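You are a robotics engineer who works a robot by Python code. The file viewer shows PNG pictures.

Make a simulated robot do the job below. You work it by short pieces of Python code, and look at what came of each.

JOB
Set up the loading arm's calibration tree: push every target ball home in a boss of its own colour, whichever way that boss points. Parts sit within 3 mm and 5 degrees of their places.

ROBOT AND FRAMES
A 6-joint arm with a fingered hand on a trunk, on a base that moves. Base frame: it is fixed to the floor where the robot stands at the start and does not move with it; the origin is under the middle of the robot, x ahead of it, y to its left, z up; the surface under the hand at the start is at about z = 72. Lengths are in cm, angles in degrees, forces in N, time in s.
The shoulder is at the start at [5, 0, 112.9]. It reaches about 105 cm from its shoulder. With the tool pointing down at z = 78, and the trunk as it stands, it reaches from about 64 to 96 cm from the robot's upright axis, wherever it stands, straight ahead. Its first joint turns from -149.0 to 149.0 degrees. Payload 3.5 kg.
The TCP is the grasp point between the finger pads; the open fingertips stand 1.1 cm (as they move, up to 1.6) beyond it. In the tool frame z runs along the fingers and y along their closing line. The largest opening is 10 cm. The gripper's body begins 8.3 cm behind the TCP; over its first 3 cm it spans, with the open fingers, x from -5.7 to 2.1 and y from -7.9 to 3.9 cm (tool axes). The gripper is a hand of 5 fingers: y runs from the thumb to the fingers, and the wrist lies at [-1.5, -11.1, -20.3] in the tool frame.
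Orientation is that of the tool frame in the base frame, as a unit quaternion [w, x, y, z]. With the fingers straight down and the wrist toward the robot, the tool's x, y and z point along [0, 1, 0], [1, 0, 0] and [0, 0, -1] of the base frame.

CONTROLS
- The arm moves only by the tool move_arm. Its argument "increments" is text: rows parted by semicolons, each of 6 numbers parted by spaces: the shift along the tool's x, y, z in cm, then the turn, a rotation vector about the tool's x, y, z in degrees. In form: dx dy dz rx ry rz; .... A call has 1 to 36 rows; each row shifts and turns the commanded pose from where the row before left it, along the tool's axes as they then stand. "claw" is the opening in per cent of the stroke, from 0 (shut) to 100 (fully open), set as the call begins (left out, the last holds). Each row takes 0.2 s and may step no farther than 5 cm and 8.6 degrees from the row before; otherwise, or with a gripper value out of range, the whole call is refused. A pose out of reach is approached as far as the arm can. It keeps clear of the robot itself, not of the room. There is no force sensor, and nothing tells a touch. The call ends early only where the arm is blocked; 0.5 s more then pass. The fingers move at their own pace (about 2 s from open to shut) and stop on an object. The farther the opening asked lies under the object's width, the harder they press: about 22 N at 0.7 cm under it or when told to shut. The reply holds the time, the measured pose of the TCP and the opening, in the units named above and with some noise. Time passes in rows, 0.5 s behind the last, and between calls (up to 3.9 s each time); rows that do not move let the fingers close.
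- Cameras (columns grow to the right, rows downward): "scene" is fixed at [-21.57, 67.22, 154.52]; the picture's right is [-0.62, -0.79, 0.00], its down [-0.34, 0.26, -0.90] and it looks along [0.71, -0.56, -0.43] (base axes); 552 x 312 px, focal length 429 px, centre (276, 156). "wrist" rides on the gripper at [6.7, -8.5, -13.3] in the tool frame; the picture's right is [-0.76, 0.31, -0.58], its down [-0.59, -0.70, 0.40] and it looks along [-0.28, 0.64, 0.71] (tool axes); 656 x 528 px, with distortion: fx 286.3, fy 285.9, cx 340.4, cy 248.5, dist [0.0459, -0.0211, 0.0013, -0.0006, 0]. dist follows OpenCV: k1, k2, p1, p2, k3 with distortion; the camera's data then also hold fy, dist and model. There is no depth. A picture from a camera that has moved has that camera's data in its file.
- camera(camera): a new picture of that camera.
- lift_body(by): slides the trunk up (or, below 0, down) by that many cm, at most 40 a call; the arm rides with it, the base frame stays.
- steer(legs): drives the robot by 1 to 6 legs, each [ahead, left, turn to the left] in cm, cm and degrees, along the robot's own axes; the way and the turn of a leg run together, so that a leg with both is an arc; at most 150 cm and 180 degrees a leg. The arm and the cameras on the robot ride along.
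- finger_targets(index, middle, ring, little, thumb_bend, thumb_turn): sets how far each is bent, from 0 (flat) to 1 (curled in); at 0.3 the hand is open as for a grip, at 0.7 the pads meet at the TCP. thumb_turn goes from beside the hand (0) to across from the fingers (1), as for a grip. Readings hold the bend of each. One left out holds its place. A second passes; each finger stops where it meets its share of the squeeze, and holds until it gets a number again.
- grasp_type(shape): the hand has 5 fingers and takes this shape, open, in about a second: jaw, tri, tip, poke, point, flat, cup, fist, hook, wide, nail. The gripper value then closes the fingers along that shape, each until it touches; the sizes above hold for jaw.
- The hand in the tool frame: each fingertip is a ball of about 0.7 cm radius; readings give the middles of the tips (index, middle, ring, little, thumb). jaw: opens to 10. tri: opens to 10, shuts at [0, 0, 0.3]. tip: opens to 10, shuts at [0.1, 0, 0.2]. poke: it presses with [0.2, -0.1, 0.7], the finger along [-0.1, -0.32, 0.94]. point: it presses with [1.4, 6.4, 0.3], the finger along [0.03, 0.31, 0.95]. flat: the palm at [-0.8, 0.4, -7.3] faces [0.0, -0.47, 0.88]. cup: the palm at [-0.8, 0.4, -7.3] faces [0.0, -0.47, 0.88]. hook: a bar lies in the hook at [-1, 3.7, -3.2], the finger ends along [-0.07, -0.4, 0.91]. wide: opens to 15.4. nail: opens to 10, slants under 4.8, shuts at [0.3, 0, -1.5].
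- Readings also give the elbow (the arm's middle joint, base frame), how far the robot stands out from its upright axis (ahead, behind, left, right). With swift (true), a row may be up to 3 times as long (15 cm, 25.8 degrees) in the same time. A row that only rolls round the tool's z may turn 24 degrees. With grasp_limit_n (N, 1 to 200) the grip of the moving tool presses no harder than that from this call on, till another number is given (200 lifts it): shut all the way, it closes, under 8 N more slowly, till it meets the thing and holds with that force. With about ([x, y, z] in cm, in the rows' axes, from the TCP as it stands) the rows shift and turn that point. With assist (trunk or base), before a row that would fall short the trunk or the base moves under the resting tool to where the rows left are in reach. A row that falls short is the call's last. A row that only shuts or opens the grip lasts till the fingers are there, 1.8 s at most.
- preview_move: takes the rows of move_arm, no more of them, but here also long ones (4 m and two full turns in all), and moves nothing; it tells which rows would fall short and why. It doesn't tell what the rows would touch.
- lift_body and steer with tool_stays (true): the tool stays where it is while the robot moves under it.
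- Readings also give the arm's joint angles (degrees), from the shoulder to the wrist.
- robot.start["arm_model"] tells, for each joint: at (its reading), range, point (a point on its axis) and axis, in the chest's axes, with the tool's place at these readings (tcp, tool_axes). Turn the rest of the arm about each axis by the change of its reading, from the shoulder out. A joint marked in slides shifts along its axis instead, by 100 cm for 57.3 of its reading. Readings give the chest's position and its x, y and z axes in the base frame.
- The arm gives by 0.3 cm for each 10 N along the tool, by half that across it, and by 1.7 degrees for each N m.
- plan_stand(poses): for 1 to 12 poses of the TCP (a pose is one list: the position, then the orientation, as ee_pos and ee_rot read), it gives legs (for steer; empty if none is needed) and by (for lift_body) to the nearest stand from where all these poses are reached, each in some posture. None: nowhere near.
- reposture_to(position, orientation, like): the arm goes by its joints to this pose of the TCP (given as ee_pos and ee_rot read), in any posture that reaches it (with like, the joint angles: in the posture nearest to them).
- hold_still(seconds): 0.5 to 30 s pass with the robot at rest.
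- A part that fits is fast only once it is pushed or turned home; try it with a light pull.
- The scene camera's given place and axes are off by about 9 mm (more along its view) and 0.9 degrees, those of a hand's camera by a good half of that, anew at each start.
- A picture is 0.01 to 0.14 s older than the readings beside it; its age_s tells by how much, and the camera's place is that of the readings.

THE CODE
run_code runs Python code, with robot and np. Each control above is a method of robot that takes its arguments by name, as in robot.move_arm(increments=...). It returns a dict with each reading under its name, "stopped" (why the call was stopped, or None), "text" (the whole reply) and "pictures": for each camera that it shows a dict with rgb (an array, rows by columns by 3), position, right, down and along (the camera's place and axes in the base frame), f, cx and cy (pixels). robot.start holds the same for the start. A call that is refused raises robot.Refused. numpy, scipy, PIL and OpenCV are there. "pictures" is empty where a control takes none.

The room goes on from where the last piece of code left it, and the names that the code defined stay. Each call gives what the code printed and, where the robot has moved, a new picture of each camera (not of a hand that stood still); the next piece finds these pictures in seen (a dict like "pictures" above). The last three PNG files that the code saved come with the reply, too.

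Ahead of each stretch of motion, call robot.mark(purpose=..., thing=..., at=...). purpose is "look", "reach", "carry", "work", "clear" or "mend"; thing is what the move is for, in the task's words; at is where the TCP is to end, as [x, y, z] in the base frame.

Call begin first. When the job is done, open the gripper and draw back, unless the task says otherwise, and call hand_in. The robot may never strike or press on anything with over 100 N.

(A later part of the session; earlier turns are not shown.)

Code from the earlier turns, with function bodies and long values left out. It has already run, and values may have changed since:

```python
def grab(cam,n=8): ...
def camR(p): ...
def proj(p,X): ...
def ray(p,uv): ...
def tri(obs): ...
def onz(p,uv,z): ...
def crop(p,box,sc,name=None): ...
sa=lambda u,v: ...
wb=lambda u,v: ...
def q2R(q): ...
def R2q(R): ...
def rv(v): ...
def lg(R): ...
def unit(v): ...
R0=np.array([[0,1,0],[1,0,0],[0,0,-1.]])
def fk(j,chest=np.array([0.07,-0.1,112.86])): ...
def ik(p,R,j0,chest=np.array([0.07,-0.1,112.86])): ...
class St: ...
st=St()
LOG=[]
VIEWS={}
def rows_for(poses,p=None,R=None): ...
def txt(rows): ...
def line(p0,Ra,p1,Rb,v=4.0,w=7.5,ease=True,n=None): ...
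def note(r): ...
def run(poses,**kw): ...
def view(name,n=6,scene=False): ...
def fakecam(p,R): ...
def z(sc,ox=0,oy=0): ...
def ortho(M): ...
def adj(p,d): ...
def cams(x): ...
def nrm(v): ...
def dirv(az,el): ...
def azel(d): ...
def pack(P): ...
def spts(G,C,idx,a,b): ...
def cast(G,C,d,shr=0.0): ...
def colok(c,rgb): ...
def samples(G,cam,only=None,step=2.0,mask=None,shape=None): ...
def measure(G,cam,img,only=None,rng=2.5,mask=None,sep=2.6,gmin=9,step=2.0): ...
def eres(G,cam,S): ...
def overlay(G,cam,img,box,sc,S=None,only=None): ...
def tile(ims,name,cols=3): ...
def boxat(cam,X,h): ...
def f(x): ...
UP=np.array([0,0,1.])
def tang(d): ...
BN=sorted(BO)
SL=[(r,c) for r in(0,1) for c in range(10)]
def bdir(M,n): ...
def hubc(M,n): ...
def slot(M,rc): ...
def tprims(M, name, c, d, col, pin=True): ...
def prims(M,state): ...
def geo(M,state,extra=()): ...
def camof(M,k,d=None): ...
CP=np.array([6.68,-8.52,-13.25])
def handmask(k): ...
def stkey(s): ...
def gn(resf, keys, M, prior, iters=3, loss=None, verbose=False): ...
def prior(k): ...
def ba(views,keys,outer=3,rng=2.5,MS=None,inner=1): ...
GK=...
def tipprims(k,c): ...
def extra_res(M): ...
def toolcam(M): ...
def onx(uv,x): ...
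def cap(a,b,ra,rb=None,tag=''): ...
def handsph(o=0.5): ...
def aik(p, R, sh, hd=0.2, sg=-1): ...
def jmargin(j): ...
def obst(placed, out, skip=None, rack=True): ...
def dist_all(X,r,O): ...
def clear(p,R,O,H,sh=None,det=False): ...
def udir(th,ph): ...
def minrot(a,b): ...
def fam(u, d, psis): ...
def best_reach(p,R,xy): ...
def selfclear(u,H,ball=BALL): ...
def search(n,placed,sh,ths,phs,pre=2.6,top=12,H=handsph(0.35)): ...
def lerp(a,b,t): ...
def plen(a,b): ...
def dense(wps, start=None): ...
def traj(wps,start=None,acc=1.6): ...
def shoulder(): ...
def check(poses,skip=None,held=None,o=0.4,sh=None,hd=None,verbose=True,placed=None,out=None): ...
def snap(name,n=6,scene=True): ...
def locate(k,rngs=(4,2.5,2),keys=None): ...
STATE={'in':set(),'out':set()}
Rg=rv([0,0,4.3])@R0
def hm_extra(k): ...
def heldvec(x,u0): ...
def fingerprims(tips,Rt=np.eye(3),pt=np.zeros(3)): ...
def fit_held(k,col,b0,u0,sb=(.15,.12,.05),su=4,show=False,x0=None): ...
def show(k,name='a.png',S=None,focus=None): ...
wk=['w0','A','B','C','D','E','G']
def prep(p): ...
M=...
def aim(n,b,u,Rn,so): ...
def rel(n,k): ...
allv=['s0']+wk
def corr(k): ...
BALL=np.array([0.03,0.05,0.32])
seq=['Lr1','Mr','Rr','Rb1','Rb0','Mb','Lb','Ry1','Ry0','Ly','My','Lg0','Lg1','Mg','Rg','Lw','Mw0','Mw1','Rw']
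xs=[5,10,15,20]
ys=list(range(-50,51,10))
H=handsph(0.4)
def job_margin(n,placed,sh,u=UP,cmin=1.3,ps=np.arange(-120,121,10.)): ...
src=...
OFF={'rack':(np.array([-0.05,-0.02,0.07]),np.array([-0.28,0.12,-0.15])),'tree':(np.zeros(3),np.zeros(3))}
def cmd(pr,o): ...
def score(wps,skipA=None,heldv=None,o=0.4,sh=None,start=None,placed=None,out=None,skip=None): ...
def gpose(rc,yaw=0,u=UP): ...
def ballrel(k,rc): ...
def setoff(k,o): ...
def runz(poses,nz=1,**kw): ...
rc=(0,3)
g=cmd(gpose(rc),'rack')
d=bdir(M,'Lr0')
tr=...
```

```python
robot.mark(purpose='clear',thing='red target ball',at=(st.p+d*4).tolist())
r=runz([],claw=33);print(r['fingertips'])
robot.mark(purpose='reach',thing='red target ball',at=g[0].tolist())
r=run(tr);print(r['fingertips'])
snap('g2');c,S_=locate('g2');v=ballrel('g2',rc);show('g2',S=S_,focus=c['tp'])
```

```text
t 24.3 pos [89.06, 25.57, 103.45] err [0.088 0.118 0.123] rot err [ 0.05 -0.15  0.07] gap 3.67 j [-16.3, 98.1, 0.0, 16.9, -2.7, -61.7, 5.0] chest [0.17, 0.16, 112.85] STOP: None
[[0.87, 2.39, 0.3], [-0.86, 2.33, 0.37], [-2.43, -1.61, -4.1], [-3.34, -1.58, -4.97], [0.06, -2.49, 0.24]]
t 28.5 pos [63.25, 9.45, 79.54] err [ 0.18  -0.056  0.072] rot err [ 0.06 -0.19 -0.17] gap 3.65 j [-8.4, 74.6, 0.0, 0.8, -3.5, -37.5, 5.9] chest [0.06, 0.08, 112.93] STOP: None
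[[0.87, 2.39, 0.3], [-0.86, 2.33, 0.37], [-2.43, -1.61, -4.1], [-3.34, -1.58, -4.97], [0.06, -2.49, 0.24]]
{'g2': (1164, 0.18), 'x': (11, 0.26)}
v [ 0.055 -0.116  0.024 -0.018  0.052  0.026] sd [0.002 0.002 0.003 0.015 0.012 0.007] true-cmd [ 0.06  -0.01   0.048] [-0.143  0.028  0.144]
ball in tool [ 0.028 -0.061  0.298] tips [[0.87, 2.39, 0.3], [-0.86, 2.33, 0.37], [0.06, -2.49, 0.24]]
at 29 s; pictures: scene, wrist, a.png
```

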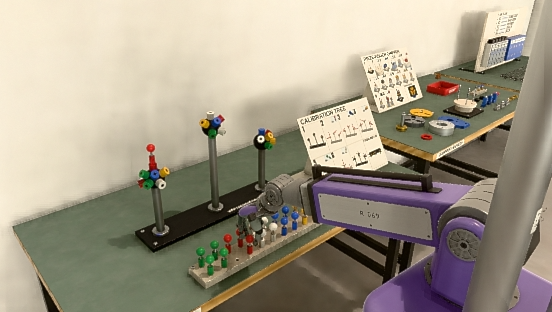

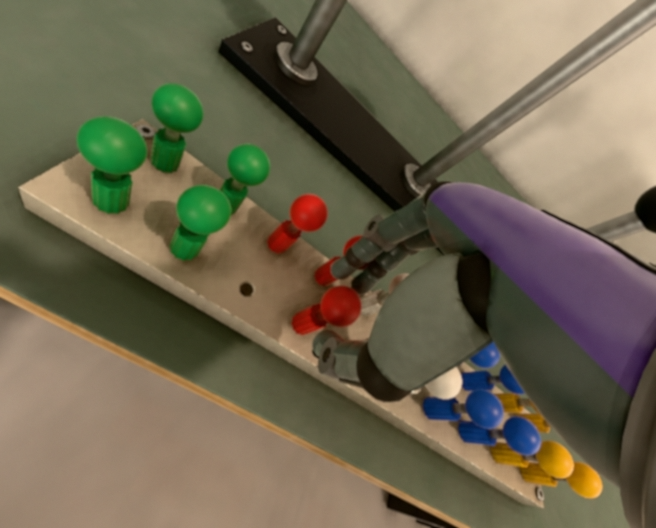

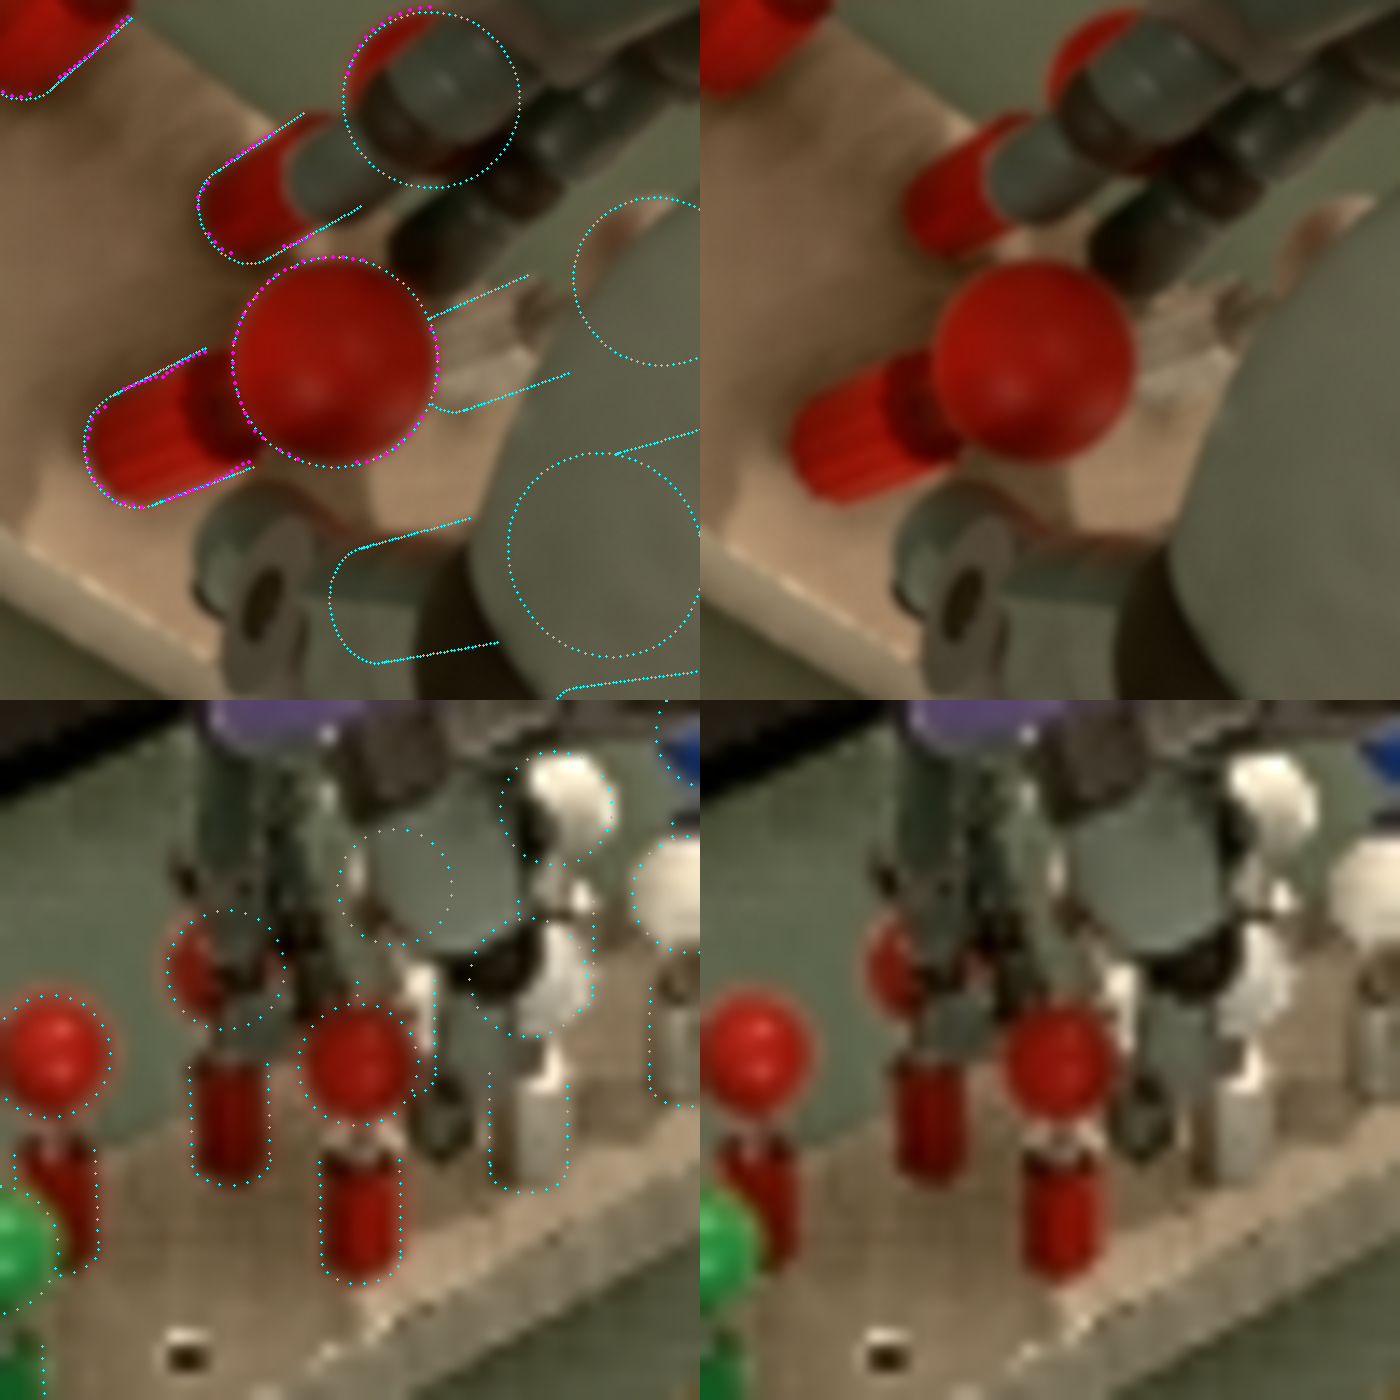

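```python
src=r'''
def close_on(k,rc,v,name):
    c=camof(M,k);dl=c['tR']@(v-BALL);print('corr',dl)
    poses=[(st.p+dl,st.R.copy())]*4
    r=run(poses,claw=0);snap(name);c,S_=locate(name);v=ballrel(name,rc);return v
'''
exec(src);open('cycle.py','a').write(src)
bF=close_on('g2',rc,v,'c2');fit_held('c2','r',bF,UP)
n='Lr1';d=bdir(M,n);shL=np.array([16,42,112.9]);O=obst(STATE['in'],STATE['out'],n)
ps=np.arange(-90,91,15.);R=fam(UP,-d,ps);p=hubc(M,n)+d*9.3-R@BALL;pp=p+d*3.6
for i in range(len(ps)): print(ps[i],R[i][:,1].round(2),aik(pp,R,shL)[i].round(0),jmargin(aik(pp,R,shL))[i].round(0),jmargin(aik(p,R,shL))[i].round(0),clear(p,R,O,H,shL,True)[i].round(1),'cam',(pp[i]+R[i]@CP).round(0))
```

```text
corr [-0.111 -0.011  0.022]
t 29.8 pos [63.05, 9.57, 79.49] err [ 0.091  0.075 -0.   ] rot err [-0.03 -0.11 -0.17] gap 2.54 j [-8.5, 74.6, 0.0, 0.7, -3.6, -37.5, 6.0] chest [0.06, 0.08, 112.93] STOP: None
{'c2': (1135, 0.19), 'x': (11, 0.26)}
v [-0.023 -0.004 -0.047  0.061 -0.04   0.042] sd [0.002 0.002 0.004 0.016 0.012 0.008] true-cmd [0.089 0.052 0.046] [-0.157  0.022  0.128]
ball in tool [-0.029  0.017  0.319] tips [[0.79, 1.76, 0.29], [-0.92, 1.8, 0.25], [0.04, -2.02, 0.27]]
held ball [-0.046 -0.084  0.332] u [-0.004  0.021  1.   ] tilt 1.2 sd [0.026 0.03  0.042 0.322 0.254] n [64 28 21] res [0.01, 0.16, -0.01] mad 0.20
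-90.0 [-0.23 -0.16 -0.96] [ -12.   79.    0.   22.  -58. -112.  -78.] -17.0 -12.0 [ 4.7 65.  10.7] cam [90. 54. 97.]
-75.0 [ 0.03 -0.22 -0.98] [ -13.   79.    0.   21.  -61. -104.  -66.] -9.0 -4.0 [ 4.6 64.9 11.4] cam [87. 54. 95.]
-60.0 [ 0.28 -0.26 -0.92] [-13.  79.   0.  19. -65. -96. -54.] -1.0 4.0 [ 4.6 64.9 11.4] cam [85. 54. 93.]
-45.0 [ 0.52 -0.28 -0.81] [-14.  78.   0.  18. -71. -90. -42.] 6.0 11.0 [ 4.6 64.9 11.3] cam [84. 54. 91.]
-30.0 [ 0.71 -0.28 -0.64] [-15.  76.   0.  17. -78. -85. -28.] 12.0 17.0 [ 4.7 64.9 11.4] cam [83. 53. 88.]
-15.0 [ 0.86 -0.26 -0.43] [-15.  74.   0.  16. -87. -82. -13.] 16.0 21.0 [ 4.6 64.9  9.1] cam [84. 53. 85.]
0.0 [ 0.96 -0.23 -0.19] [-15.  72.   0.  16. -96. -81.   3.] 18.0 23.0 [ 4.5 64.9  6.3] cam [84. 52. 83.]
15.0 [ 0.98 -0.18  0.07] [ -15.   70.    0.   16. -106.  -83.   18.] 17.0 22.0 [ 4.6 64.9  3.9] cam [86. 51. 80.]
30.0 [ 0.94 -0.11  0.32] [ -14.   68.    0.   16. -114.  -87.   33.] 14.0 19.0 [ 4.7 65.   2. ] cam [88. 50. 79.]
45.0 [ 0.84 -0.04  0.55] [ -14.   66.    0.   17. -121.  -93.   47.] 9.0 14.0 [ 4.8 65.1  0.8] cam [90. 50. 77.]
60.0 [0.67 0.03 0.74] [ -13.   65.    0.   18. -127. -101.   60.] 3.0 7.0 [ 4.8 65.2 -0.3] cam [93. 49. 77.]
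75.0 [0.47 0.1  0.88] [ -12.   64.    0.   20. -131. -108.   72.] -5.0 -0.0 [ 4.7 65.1 -2.2] cam [96. 48. 77.]
90.0 [0.23 0.16 0.96] [ -11.   64.    0.   21. -133. -117.   84.] -13.0 -8.0 [ 4.7 65.  -3.4] cam [98. 48. 78.]
at 30 s; pictures: scene, wrist
```

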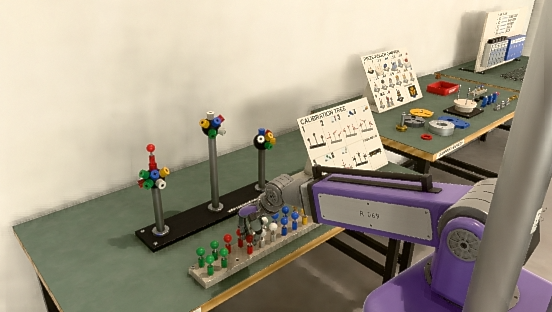

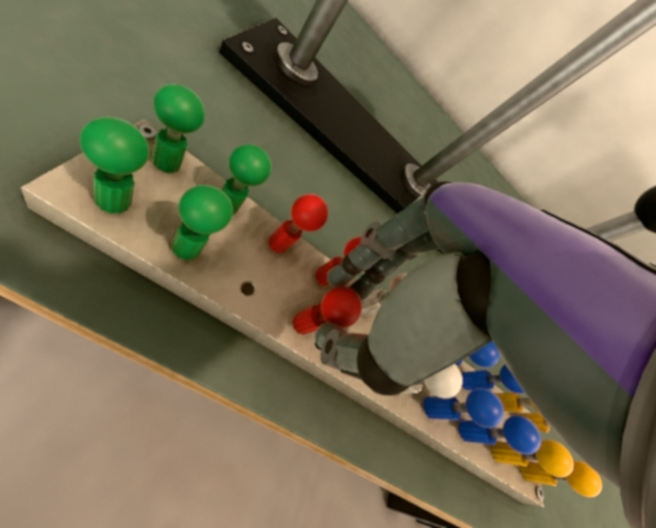

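```python
p1,R1=aim(n,BALL,UP,fam(UP,-d,np.array([-30.]))[0],3.2);print(p1)
p0=st.p.copy();pm=np.array([68,6,96.])
tr=traj([(p0+[0,0,2.2],st.R,1.3,0),(p0+[0.5,0,11],st.R,3.5,(3,8)),(pm,R1,4.4,0)])
check(tr,skip=rc,held=(BALL,UP),o=0)
mv=np.array([11,42,0.])
for t in np.linspace(0,1,8): check([(pm+mv*t,R1)],skip=rc,held=(BALL,UP),o=0,sh=shoulder()+mv*t)
check(traj([(p1+d*4,R1,4,4),(p1,R1,2,0)],(pm+mv,R1)),skip=rc,held=(BALL,UP),o=0,sh=shoulder()+mv)
print(robot.preview_move(increments=txt(rows_for(tr)[0]))['text'])
```

```text
[91.604 38.368 90.215]
rows 19 clear [ 1.12 40.04  4.96] @ [0 0 0] held 2.13 @ 0 jm 0.1 @ 3 dj [2. 4. 0. 1. 6. 7. 4.] end [-25.  79.   0.  11. -76. -96. -28.]
rows 1 clear [10.82 40.1  16.45] @ [0 0 0] held 14.36 @ 0 jm 19.0 @ 0 dj  end [-25.  79.   0.  11. -76. -96. -28.]
rows 1 clear [ 8.64 45.09 16.45] @ [0 0 0] held 14.58 @ 0 jm 19.0 @ 0 dj  end [-25.  79.   0.  11. -76. -96. -28.]
rows 1 clear [ 6.02 50.32 16.45] @ [0 0 0] held 13.65 @ 0 jm 19.0 @ 0 dj  end [-25.  79.   0.  11. -76. -96. -28.]
rows 1 clear [ 6.41 55.73 16.45] @ [0 0 0] held 10.34 @ 0 jm 19.0 @ 0 dj  end [-25.  79.   0.  11. -76. -96. -28.]
rows 1 clear [ 7.12 61.27 16.45] @ [0 0 0] held 9.54 @ 0 jm 19.0 @ 0 dj  end [-25.  79.   0.  11. -76. -96. -28.]
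rows 1 clear [ 9.2  66.91 16.45] @ [0 0 0] held 10.15 @ 0 jm 19.0 @ 0 dj  end [-25.  79.   0.  11. -76. -96. -28.]
rows 1 clear [12.55 72.63 16.45] @ [0 0 0] held 11.42 @ 0 jm 19.0 @ 0 dj  end [-25.  79.   0.  11. -76. -96. -28.]
rows 1 clear [17.35 78.41 16.45] @ [0 0 0] held 14.42 @ 0 jm 19.0 @ 0 dj  end [-25.  79.   0.  11. -76. -96. -28.]
rows 7 clear [ 6.84 68.59 10.45] @ [6 6 5] held 0.83 @ 6 jm 10.2 @ 4 dj [2. 1. 0. 2. 0. 2. 0.] end [-15.  76.   0.  17. -78. -85. -28.]
every row is in reach
fingertips at the last pose, as now bent (base frame): [[68.7, 5.2, 94.4], [69.9, 5.2, 95.6], [69.3, 10.5, 97.9], [70.1, 11.3, 98.4], [66.6, 6.3, 97.4]]
at 30 s; pictures: scene, wrist
```

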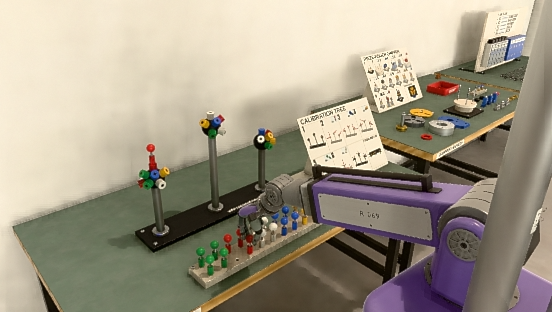

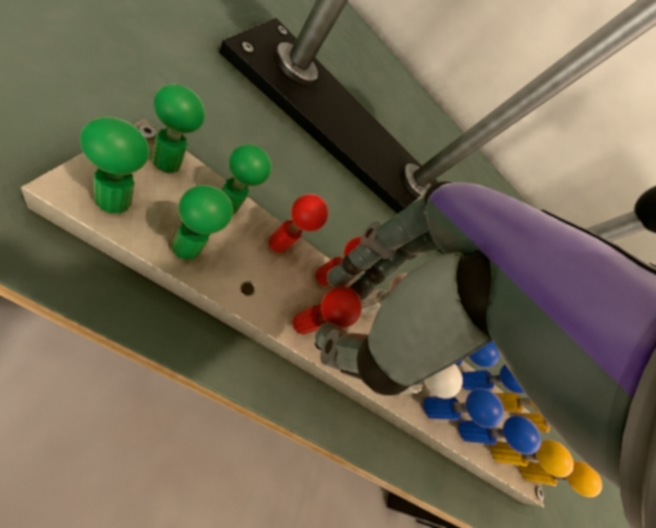

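```python
src=r'''
def steer(leg,**kw):
    a=np.array(st.last['robot x, y, heading']);r=robot.steer(legs=[list(map(float,leg))],**kw);b=np.array(r['robot x, y, heading'])
    if not kw.get('tool_stays'):
        Rz=rv([0,0,b[2]-a[2]]);st.p=np.r_[b[:2],0]+Rz@(st.p-np.r_[a[:2],0]);st.R=Rz@st.R
    note(r);print('base',b);return r
'''
exec(src);open('cycle.py','a').write(src)
tr=traj([(p0+[0,0,2.2],st.R,1.3,0),(p0+[1.0,0,11],st.R,3.5,(3,8)),(pm,R1,4.4,0)]);check(tr,skip=rc,held=(BALL,UP),o=0)
robot.mark(purpose='carry',thing='red target ball',at=aim(n,BALL,UP,R1,0)[0].tolist())
r=run(tr);print(r['fingertips']);STATE['out'].add(rc)
assert r['stopped'] is None and 1.4<r['finger_gap']<2.4
r=steer([11,42,0])
snap('m2');c,S_=locate('m2',(8,5,3,2));hb,hu=fit_held('m2','r',bF,UP);show('m2',S=S_)
```

```text
rows 19 clear [ 1.12 40.04  4.97] @ [0 0 0] held 2.12 @ 2 jm 1.1 @ 3 dj [2. 4. 0. 1. 6. 7. 4.] end [-25.  79.   0.  11. -76. -96. -28.]
t 34.3 pos [68.06, 6.08, 95.96] err [ 0.06  0.08 -0.04] rot err [ 0.25 -0.15 -0.03] gap 0.02 j [-25.5, 79.0, 0.0, 11.2, -76.0, -96.1, -28.1] chest [0.08, 0.12, 112.93] STOP: None
[[0.84, 0.41, 0.09], [-0.94, -0.49, 0.03], [-2.41, -1.84, -4.78], [-3.14, -1.76, -5.5], [0.0, 0.62, -0.09]]
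Traceback (most recent call last):
  File "code33", line 12, in <module>
    assert r['stopped'] is None and 1.4<r['finger_gap']<2.4
           ^^^^^^^^^^^^^^^^^^^^^^^^^^^^^^^^^^^^^^^^^^^^^^^^
AssertionError
at 34 s; pictures: scene, wrist
```

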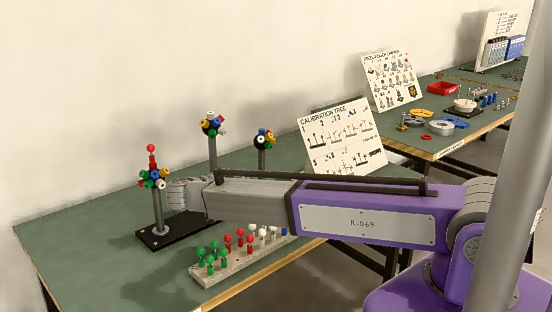

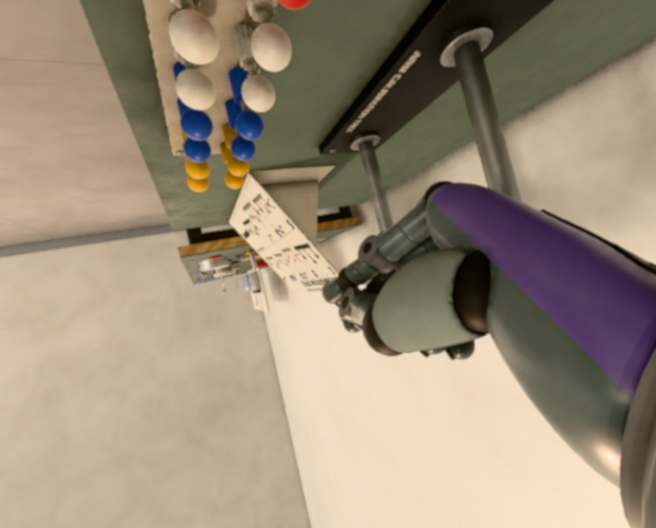

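```python
STATE['out'].discard(rc)
snap('m2');c,S_=locate('m2',(6,4,2.5,2))
cs=camof(M,'s0');tile([overlay(geo(M,STATE),cs,VIEWS['m2_s']['rgb'],(180,205,300,295),8),crop(VIEWS['m2_s'],(180,205,300,295),8)],'a.png',2)
print([ (l['clock'],l['finger_gap']) for l in LOG])
```

```text
{'m2': (622, 0.19), 'x': (11, 0.26)}
v [-0.015  0.024 -0.    -0.22  -0.033  0.014] sd [0.007 0.007 0.007 0.017 0.017 0.019] true-cmd [ 0.088  0.074 -0.044] [-0.148  0.07   0.089]
[(3.4, 9.99), (5.5, 9.99), (7.9, 9.99), (8.8, 9.97), (10.4, 4.21), (11.7, 3.42), (12.7, 3.43), (14.1, 2.07), (16.8, 1.73), (18.6, 1.71), (20.2, 1.67), (20.9, 1.69), (22.0, 1.66), (24.3, 3.67), (28.5, 3.65), (29.8, 2.54), (34.3, 0.02)]
at 39 s; pictures: a.png
```

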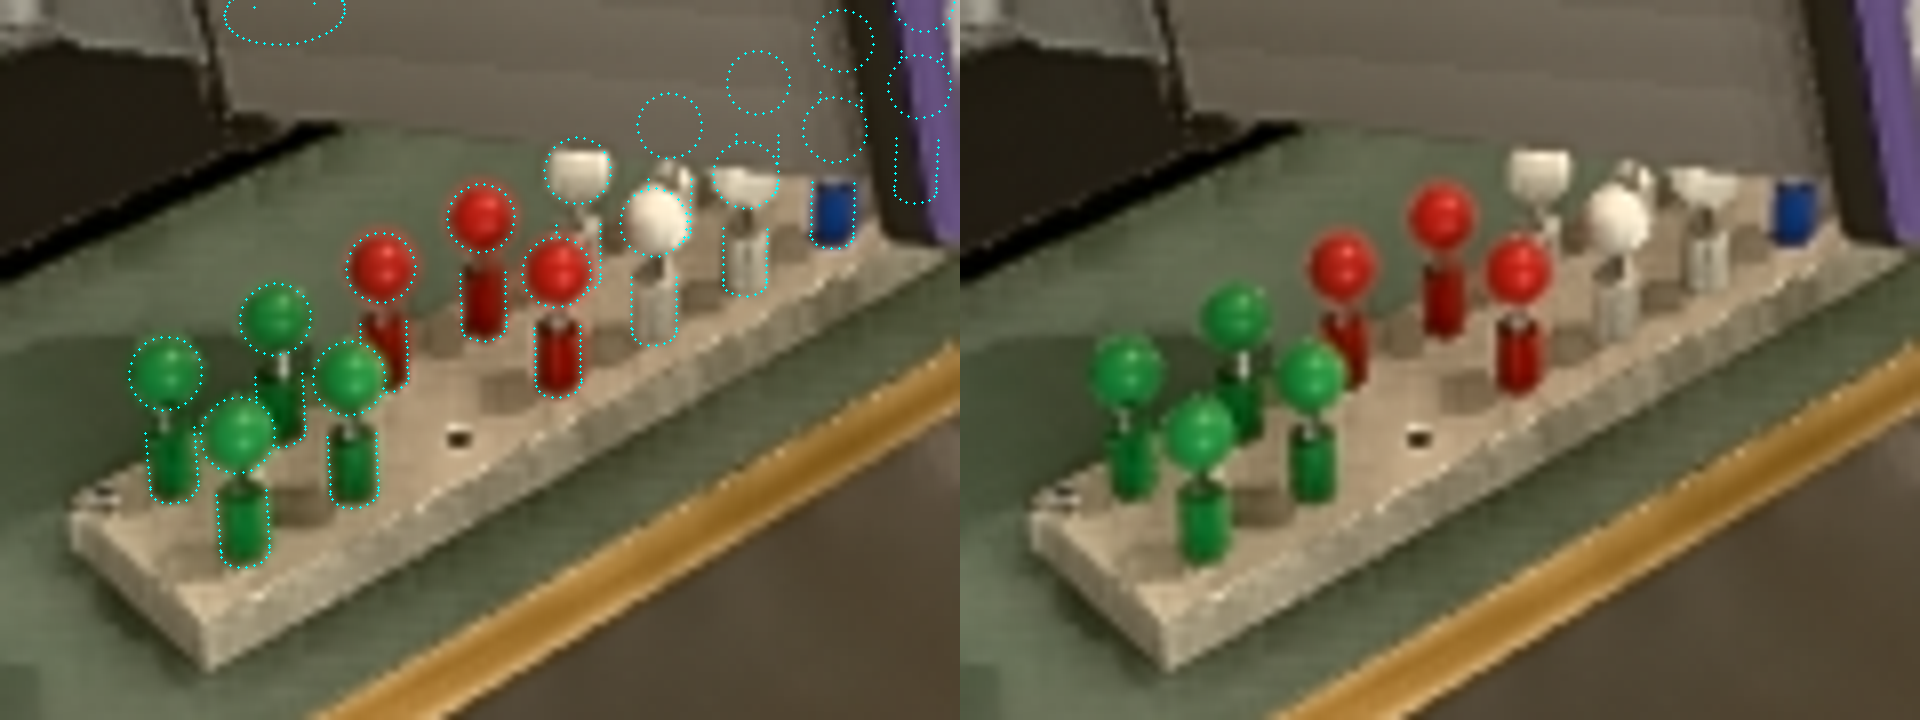

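```python
setoff('g2','rack');g=cmd(gpose(rc),'rack');gb=(g[0]+g[1]@[0,-0.1,0],g[1])
tr=traj([(gb[0]+[1.0,0,10],gb[1],4.4,(8,4)),(gb[0]+[0,0,3.5],gb[1],3.2,1),(*gb,1.6,0)]);check(tr,skip=rc)
robot.mark(purpose='mend',thing='red target ball',at=g[0].tolist())
r=run(tr,claw=33);print(r['fingertips'])
snap('g2b');c,S_=locate('g2b');v=ballrel('g2b',rc);fit_held('g2b','r',v,UP);show('g2b',S=S_,focus=c['tp'])
```

```text
rows 19 clear [ 0.44 39.9   3.91] @ [18 18 18] held 9.0 @ 0 jm 0.8 @ 15 dj [2. 4. 0. 1. 6. 7. 4.] end [ -8.  74.   0.   1.  -4. -38.   7.]
t 42.9 pos [62.98, 9.45, 79.54] err [ 0.12  -0.038  0.05 ] rot err [-0.13  0.02 -0.06] gap 3.03 j [-8.6, 74.6, 0.0, 0.6, -4.3, -37.6, 7.0] chest [0.06, 0.08, 112.93] STOP: None
[[0.79, 2.27, 0.36], [-0.92, 2.29, 0.4], [-2.41, -1.64, -4.09], [-3.28, -1.55, -4.82], [-0.04, -2.39, 0.31]]
{'g2b': (1139, 0.17), 'x': (11, 0.26)}
v [ 0.061 -0.129 -0.059  0.121 -0.094  0.117] sd [0.002 0.002 0.004 0.015 0.012 0.007] true-cmd [-0.012  0.013  0.109] [-0.077 -0.014 -0.06 ]
ball in tool [0.002 0.221 0.381] tips [[0.79, 2.27, 0.36], [-0.92, 2.29, 0.4], [-0.04, -2.39, 0.31]]
held ball [-0.005  0.224  0.4  ] u [-0.005  0.002  1.   ] tilt 0.3 sd [0.023 0.028 0.039 0.318 0.219] n [84 41 20] res [0.04, 0.19, 0.01] mad 0.24
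at 43 s; pictures: scene, wrist, a.png
```

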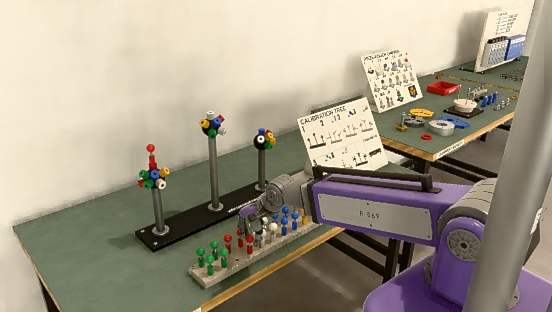

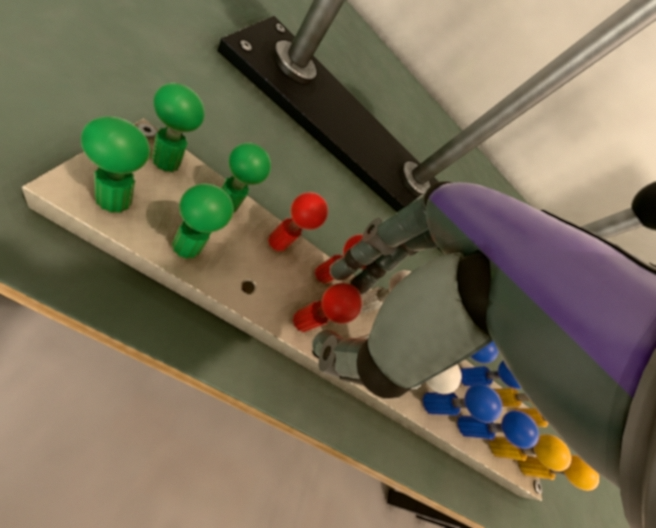

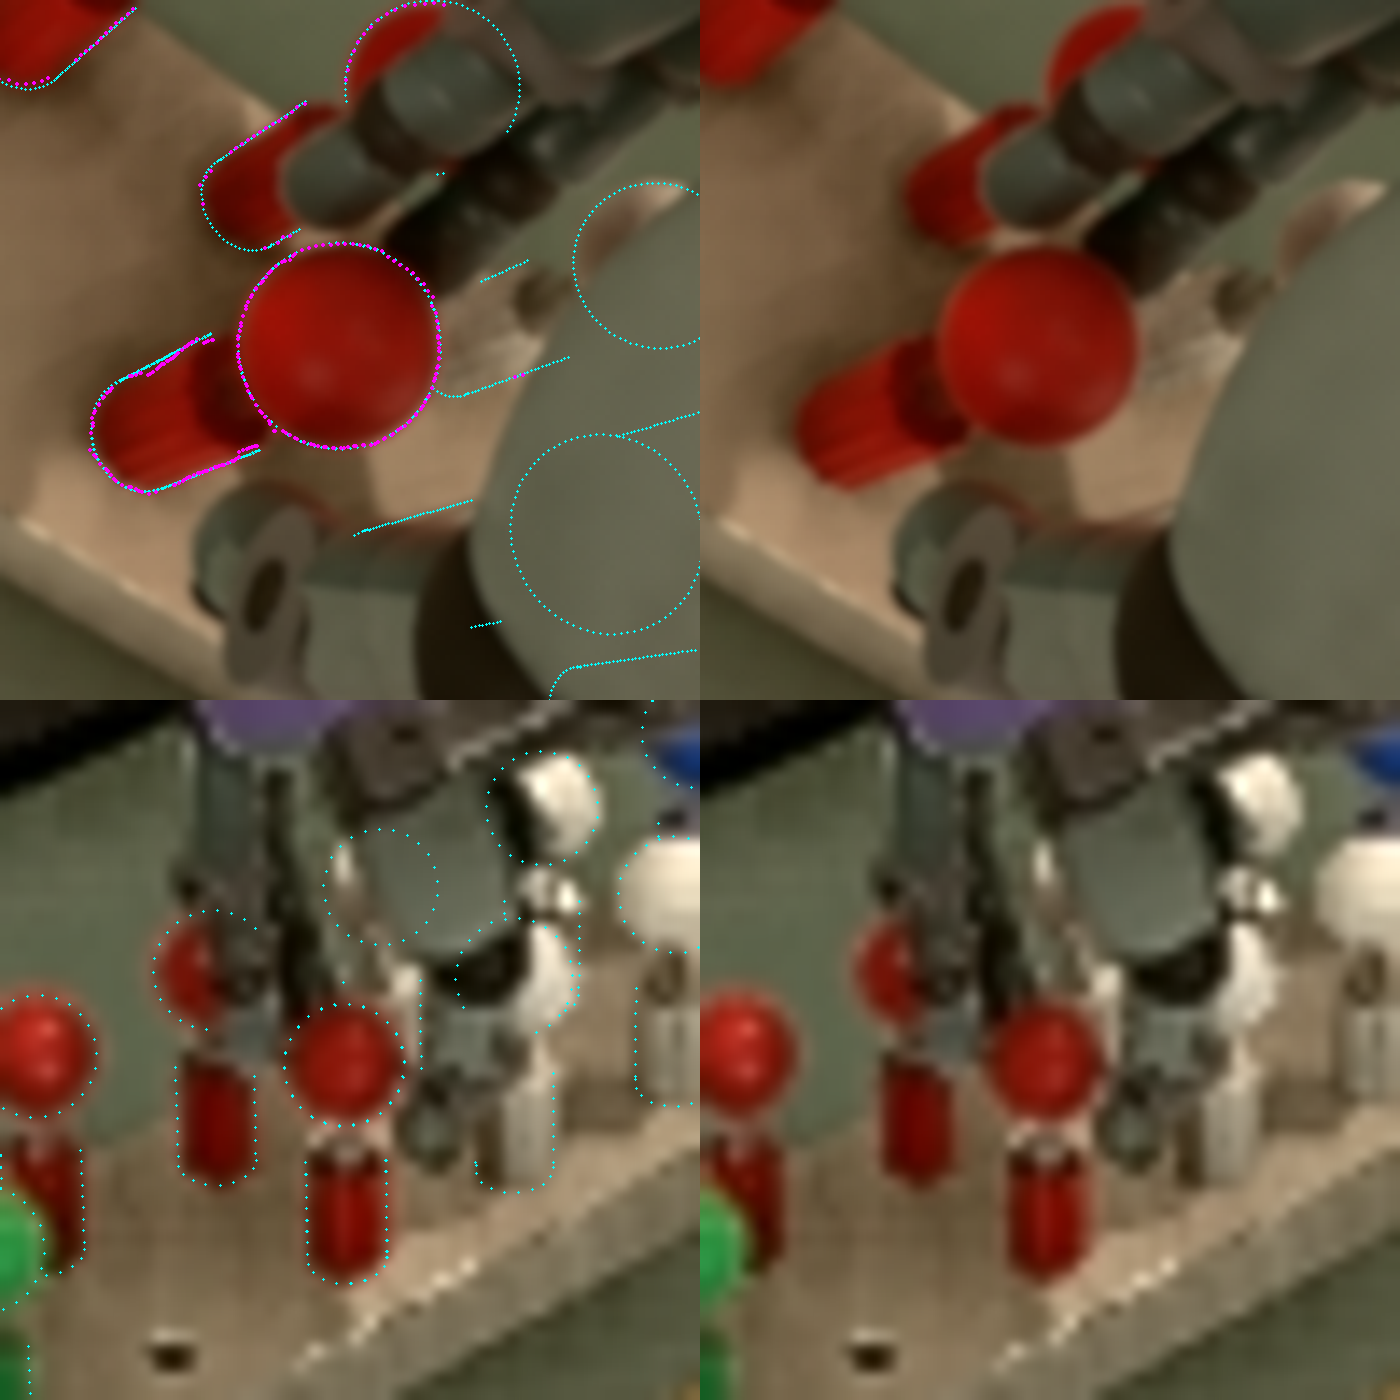

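```python
BALL=np.array([0.02,0.02,0.27])
src=r'''
def close_on(k,rc,v,name,nz=7):
    c=camof(M,k);dl=c['tR']@(v-BALL);print('corr',dl)
    r=run([(st.p+dl,st.R.copy())]*nz,claw=0)
    for _ in range(2):
        if r['finger_gap']>2.1: r=robot.hold_still(seconds=0.5);note(r)
    snap(name);c,S_=locate(name);v=ballrel(name,rc);return v
'''
exec(src);open('cycle.py','a').write(src)
bF=close_on('g2b',rc,v,'c2b');fit_held('c2b','r',bF,UP)
```

```text
corr [ 0.201 -0.004 -0.111]
t 44.7 pos [63.09, 9.49, 79.4] err [0.029 0.005 0.021] rot err [-0.13  0.02 -0.06] gap 1.56 j [-8.6, 74.5, 0.0, 0.8, -4.3, -37.5, 7.0] chest [0.06, 0.08, 112.93] STOP: None
{'c2b': (1105, 0.2), 'x': (11, 0.26)}
v [ 0.031  0.002 -0.063  0.075 -0.13   0.112] sd [0.002 0.002 0.004 0.015 0.012 0.008] true-cmd [0.028 0.036 0.084] [-0.111 -0.063 -0.055]
ball in tool [ 0.    -0.022  0.245] tips [[0.92, 1.4, 0.43], [-0.94, 1.54, 0.3], [-0.01, -1.67, 0.27]]
held ball [-0.044 -0.024  0.249] u [-0.003 -0.008  1.   ] tilt 0.5 sd [0.026 0.031 0.042 0.343 0.283] n [56 20 20] res [0.04, 0.02, 0.09] mad 0.28
at 45 s; pictures: scene, wrist
```

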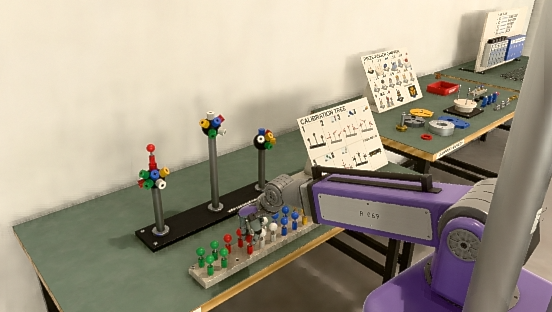

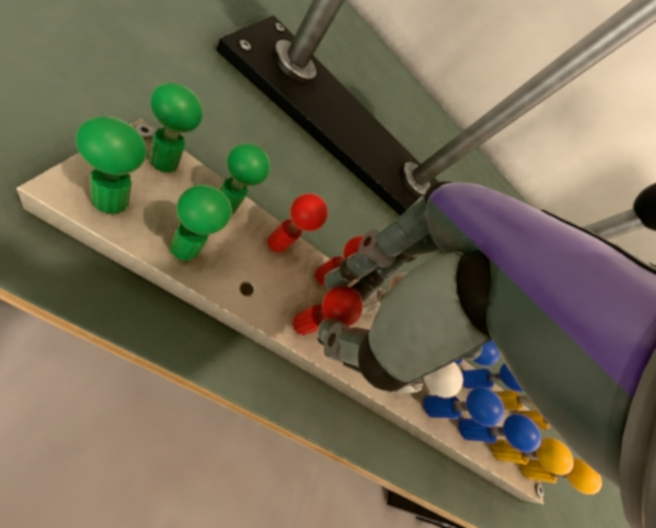

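```python
p0=st.p.copy()
tr=traj([(p0+[0,0,2.2],st.R,1.2,0),(p0+[1.0,0,11],st.R,3.5,(3,8)),(pm,R1,4.4,0)]);check(tr,skip=rc,held=(BALL,UP),o=0)
robot.mark(purpose='carry',thing='red target ball',at=aim(n,BALL,UP,R1,0)[0].tolist())
r=run(tr);print(r['fingertips']);STATE['out'].add(rc)
assert r['stopped'] is None and 1.2<r['finger_gap']<2.4
r=steer([11,42,0]);print(r['fingertips'])
snap('m2');c,S_=locate('m2',(8,5,3,2));hb,hu=fit_held('m2','r',bF,UP);show('m2',S=S_)
```

```text
rows 19 clear [ 0.98 39.98  4.82] @ [0 0 0] held 2.04 @ 0 jm 1.5 @ 3 dj [2. 4. 0. 1. 6. 6. 4.] end [-25.  79.   0.  11. -76. -96. -28.]
t 49.0 pos [68.16, 6.0, 96.05] err [ 0.16 -0.    0.05] rot err [-0.07 -0.1  -0.11] gap 1.33 j [-25.5, 79.2, 0.0, 11.2, -75.7, -96.1, -28.4] chest [0.09, 0.12, 112.93] STOP: None
[[0.77, 1.35, 0.25], [-1.0, 1.53, 0.29], [-2.32, -1.87, -5.57], [-3.17, -1.68, -6.21], [-0.01, -1.67, 0.27]]
t 51.7 pos [79.13, 48.16, 96.16] err [-0.251  0.286  0.16 ] rot err [-0.38 -0.21 -0.23] gap 1.5 j [-25.4, 79.2, 0.0, 11.2, -75.6, -96.0, -28.4] chest [11.17, 42.33, 112.81] STOP: None
base [11.21 42.2  -0.2 ]
[[0.77, 1.35, 0.25], [-1.0, 1.53, 0.29], [-2.32, -1.87, -5.57], [-3.17, -1.68, -6.21], [-0.12, -1.69, 0.28]]
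{'m2': (645, 0.22), 'x': (11, 0.26)}
v [ 0.136  0.069 -0.091 -0.061 -0.068  0.023] sd [0.015 0.014 0.013 0.022 0.02  0.021] true-cmd [-0.277  0.351 -0.004] [0.14  0.29  0.457]
held ball [-0.159 -0.066  0.204] u [-0.006  0.028  1.   ] tilt 1.6 sd [0.026 0.028 0.043 0.272 0.27 ] n [38 20 17] res [-0.14, -0.09, 0.05] mad 0.21
at 52 s; pictures: scene, wrist, a.png
```

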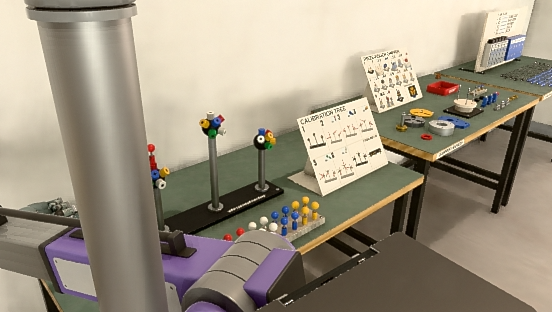

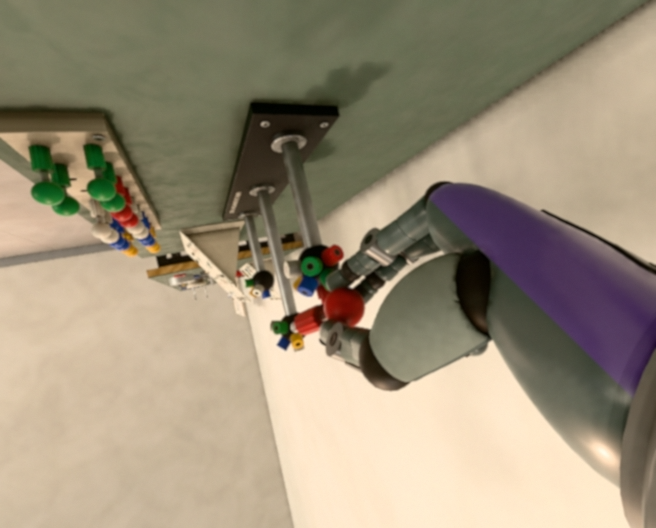

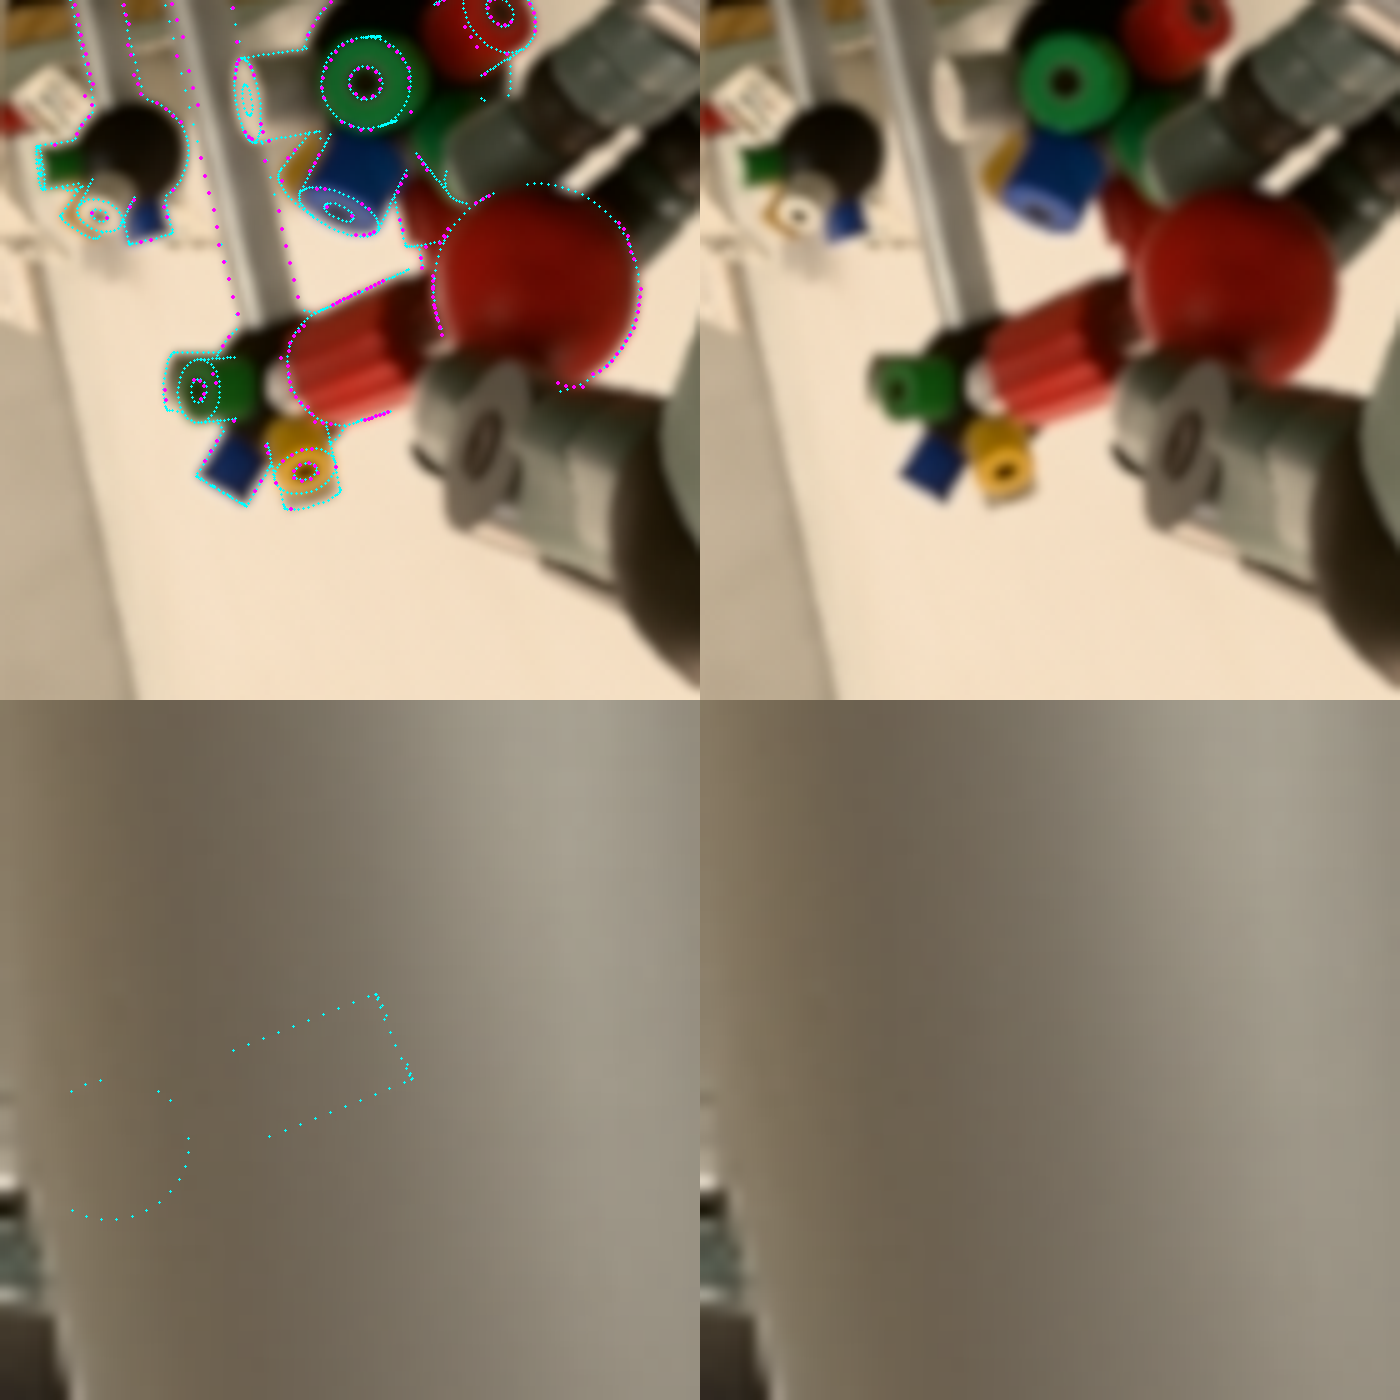

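```python
def refit(new=(),outer=2,rng=2.2,vb=False):
    global wk,allv,SDg
    wk=wk+[k for k in new if k not in wk];allv=['s0']+wk
    SDg,MS=ba(allv,GK+['v'+k for k in wk],outer=outer,rng=rng)
    print('he',M['he'],SDg['he'][:3],'hubs',M['hubL'],M['hubM'],M['hubR'],'rack',M['rack'],'dim',M['dim'])
    if vb:
        for n_ in BN: print(n_,azel(bdir(M,n_)).round(1),SDg['d'+n_].round(1),end='; ')
        print()
def resync(k):
    c=camof(M,k);st.p=c['tp'].copy();st.R=c['tR'].copy();VIEWS[k]['cp']=st.p.copy();VIEWS[k]['cR']=st.R.copy()
refit(['m2'],vb=True);resync('m2')
c,_=locate('c2b');bF=ballrel('c2b',rc);hb,hu=fit_held('m2','r',bF,UP)
d=bdir(M,n);p1,R1=aim(n,hb,hu,R1,3.1)
tr=traj([(p1+d*4,R1,4,4),(p1,R1,2,0)]);check(tr,held=(hb,hu),o=0)
r=run(tr);print(r['fingertips'])
snap('p2',8,False);VIEWS['p2']['extra']=VIEWS['m2']['extra'];c,S_=locate('p2');hb,hu=fit_held('p2','r',hb,hu);refit(['p2'],vb=True);c,S_=locate('p2');hb,hu=fit_held('p2','r',hb,hu);rel(n,'p2');show('p2',S=S_)
```

```text
{'s0': (704, 0.24), 'w0': (394, 0.22), 'A': (747, 0.17), 'B': (752, 0.2), 'C': (576, 0.15), 'D': (1143, 0.16), 'E': (1085, 0.16), 'G': (746, 0.18), 'H': (665, 0.25), 'm2': (635, 0.21), 'x': (11, 0.39)}
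he [ 0.451 -0.175 -0.249 -0.339  0.21  -0.068] [0.074 0.099 0.064] hubs [89.131 25.629 93.024] [ 90.715   4.698 104.021] [ 92.262 -16.178  92.994] rack [65.754  2.855 79.312  4.241  4.397  4.596] dim [3.057 4.784 1.181 0.436 1.295 2.574]
Lb [15.3 42.7] [0.1 0.1]; Lg0 [86.4 38.1] [0.2 0.2]; Lg1 [51.   0.5] [0.2 0.2]; Lr0 [-163.3   89.6] [0.1 0.1]; Lr1 [100.8 -11.9] [0.3 0.2]; Lw [-4.3 -3.8] [0.1 0.1]; Ly [-49.5  35.7] [0.1 0.1]; Mb [-4.5 42.9] [0.2 0.2]; Mg [ 25.9 -14.6] [0.2 0.1]; Mr [-79.6  35.3] [0.2 0.2]; Mw0 [166.5  89.7] [0.2 0.1]; Mw1 [-34.1 -14.5] [0.2 0.2]; My [70.9 35.6] [0.1 0.1]; Rb0 [-123.7   89.6] [0.4 0.3]; Rb1 [-91.7   5.8] [3.4 1. ]; Rg [-4.6 -4.5] [0.3 0.3]; Rr [-95.7  37.5] [0.7 0.3]; Rw [40. 36.] [0.2 0.2]; Ry0 [-24.9  42.5] [0.2 0.2]; Ry1 [-59.4   0.7] [0.3 0.3]; 
{'c2b': (1093, 0.19), 'x': (11, 0.39)}
v [ 0.035 -0.014 -0.07   0.085 -0.117  0.11 ] sd [0.002 0.002 0.004 0.016 0.012 0.008] true-cmd [0.012 0.038 0.091] [-0.098 -0.052 -0.054]
ball in tool [ 0.041 -0.021  0.158] tips [[0.92, 1.4, 0.43], [-0.94, 1.54, 0.3], [-0.01, -1.67, 0.27]]
held ball [-0.122 -0.066  0.116] u [-0.006  0.028  1.   ] tilt 1.6 sd [0.026 0.028 0.043 0.272 0.27 ] n [38 20 17] res [-0.15, -0.09, 0.05] mad 0.21
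rows 7 clear [ 6.56 68.27 10.38] @ [6 6 5] held 0.73 @ 6 jm 9.8 @ 4 dj [2. 1. 0. 2. 1. 2. 1.] end [-15.  76.   0.  17. -79. -86. -27.]
t 53.6 pos [91.52, 38.12, 90.1] err [ 0.038  0.04  -0.114] rot err [-0.14  0.04 -0.13] gap 1.5 j [-14.3, 75.9, 0.0, 16.8, -78.5, -85.9, -27.4] chest [11.2, 42.32, 112.81] STOP: None
[[0.77, 1.35, 0.25], [-1.0, 1.53, 0.29], [-2.32, -1.87, -5.57], [-3.17, -1.68, -6.21], [-0.12, -1.69, 0.28]]
{'p2': (621, 0.36), 'x': (11, 0.39)}
v [ 0.009 -0.022  0.108  0.064 -0.199 -0.152] sd [0.006 0.008 0.009 0.016 0.014 0.016] true-cmd [-0.006 -0.057 -0.083] [0.    0.322 0.095]
held ball [-0.128 -0.062  0.091] u [-0.004  0.026  1.   ] tilt 0.2 sd [0.022 0.029 0.041 0.256 0.269] n [41 21 21] res [-0.03, -0.11, -0.07] mad 0.20
{'s0': (705, 0.24), 'w0': (396, 0.23), 'A': (746, 0.17), 'B': (748, 0.2), 'C': (578, 0.16), 'D': (1145, 0.17), 'E': (1080, 0.15), 'G': (749, 0.18), 'H': (662, 0.27), 'm2': (641, 0.21), 'p2': (623, 0.3), 'x': (11, 0.32)}
he [ 0.472 -0.166 -0.221 -0.337  0.213 -0.099] [0.069 0.096 0.056] hubs [89.139 25.652 93.003] [ 90.726   4.724 103.996] [ 92.288 -16.15   92.966] rack [65.771  2.876 79.288  4.244  4.398  4.596] dim [3.057 4.788 1.18  0.431 1.295 2.575]
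Lb [15.3 42.6] [0.1 0.1]; Lg0 [86.3 38.1] [0.1 0.1]; Lg1 [51.   0.2] [0.1 0.1]; Lr0 [-178.6   89.7] [0.1 0.1]; Lr1 [100.9 -12.2] [0.2 0.2]; Lw [-4.2 -3.9] [0.1 0.1]; Ly [-49.4  35.6] [0.1 0.1]; Mb [-4.6 42.9] [0.2 0.2]; Mg [ 25.8 -14.6] [0.1 0.1]; Mr [-79.6  35.3] [0.2 0.2]; Mw0 [163.4  89.7] [0.2 0.1]; Mw1 [-34.1 -14.4] [0.2 0.2]; My [70.9 35.6] [0.1 0.1]; Rb0 [-106.5   89.6] [0.4 0.3]; Rb1 [-92.8   4.8] [3.6 1. ]; Rg [-4.6 -4.6] [0.2 0.3]; Rr [-95.5  37.5] [0.7 0.3]; Rw [39.9 36. ] [0.2 0.2]; Ry0 [-24.9  42.5] [0.2 0.2]; Ry1 [-59.4   0.7] [0.3 0.3]; 
{'p2': (627, 0.3), 'x': (11, 0.32)}
v [ 0.007 -0.016  0.062  0.059 -0.192 -0.11 ] sd [0.006 0.007 0.009 0.016 0.013 0.015] true-cmd [ 0.009 -0.014 -0.095] [-0.     0.28   0.104]
held ball [-0.09  -0.074  0.083] u [-0.007  0.029  1.   ] tilt 0.2 sd [0.022 0.029 0.04  0.252 0.267] n [43 22 21] res [0.0, -0.1, -0.06] mad 0.18
tip axial/lateral(tool) (np.float64(1.64), array([ 0.04,  0.04, -0.  ]))  ball (np.float64(8.09), array([ 0.04, -0.01,  0.  ])) angle 0.4
at 54 s; pictures: scene, wrist, a.png
```

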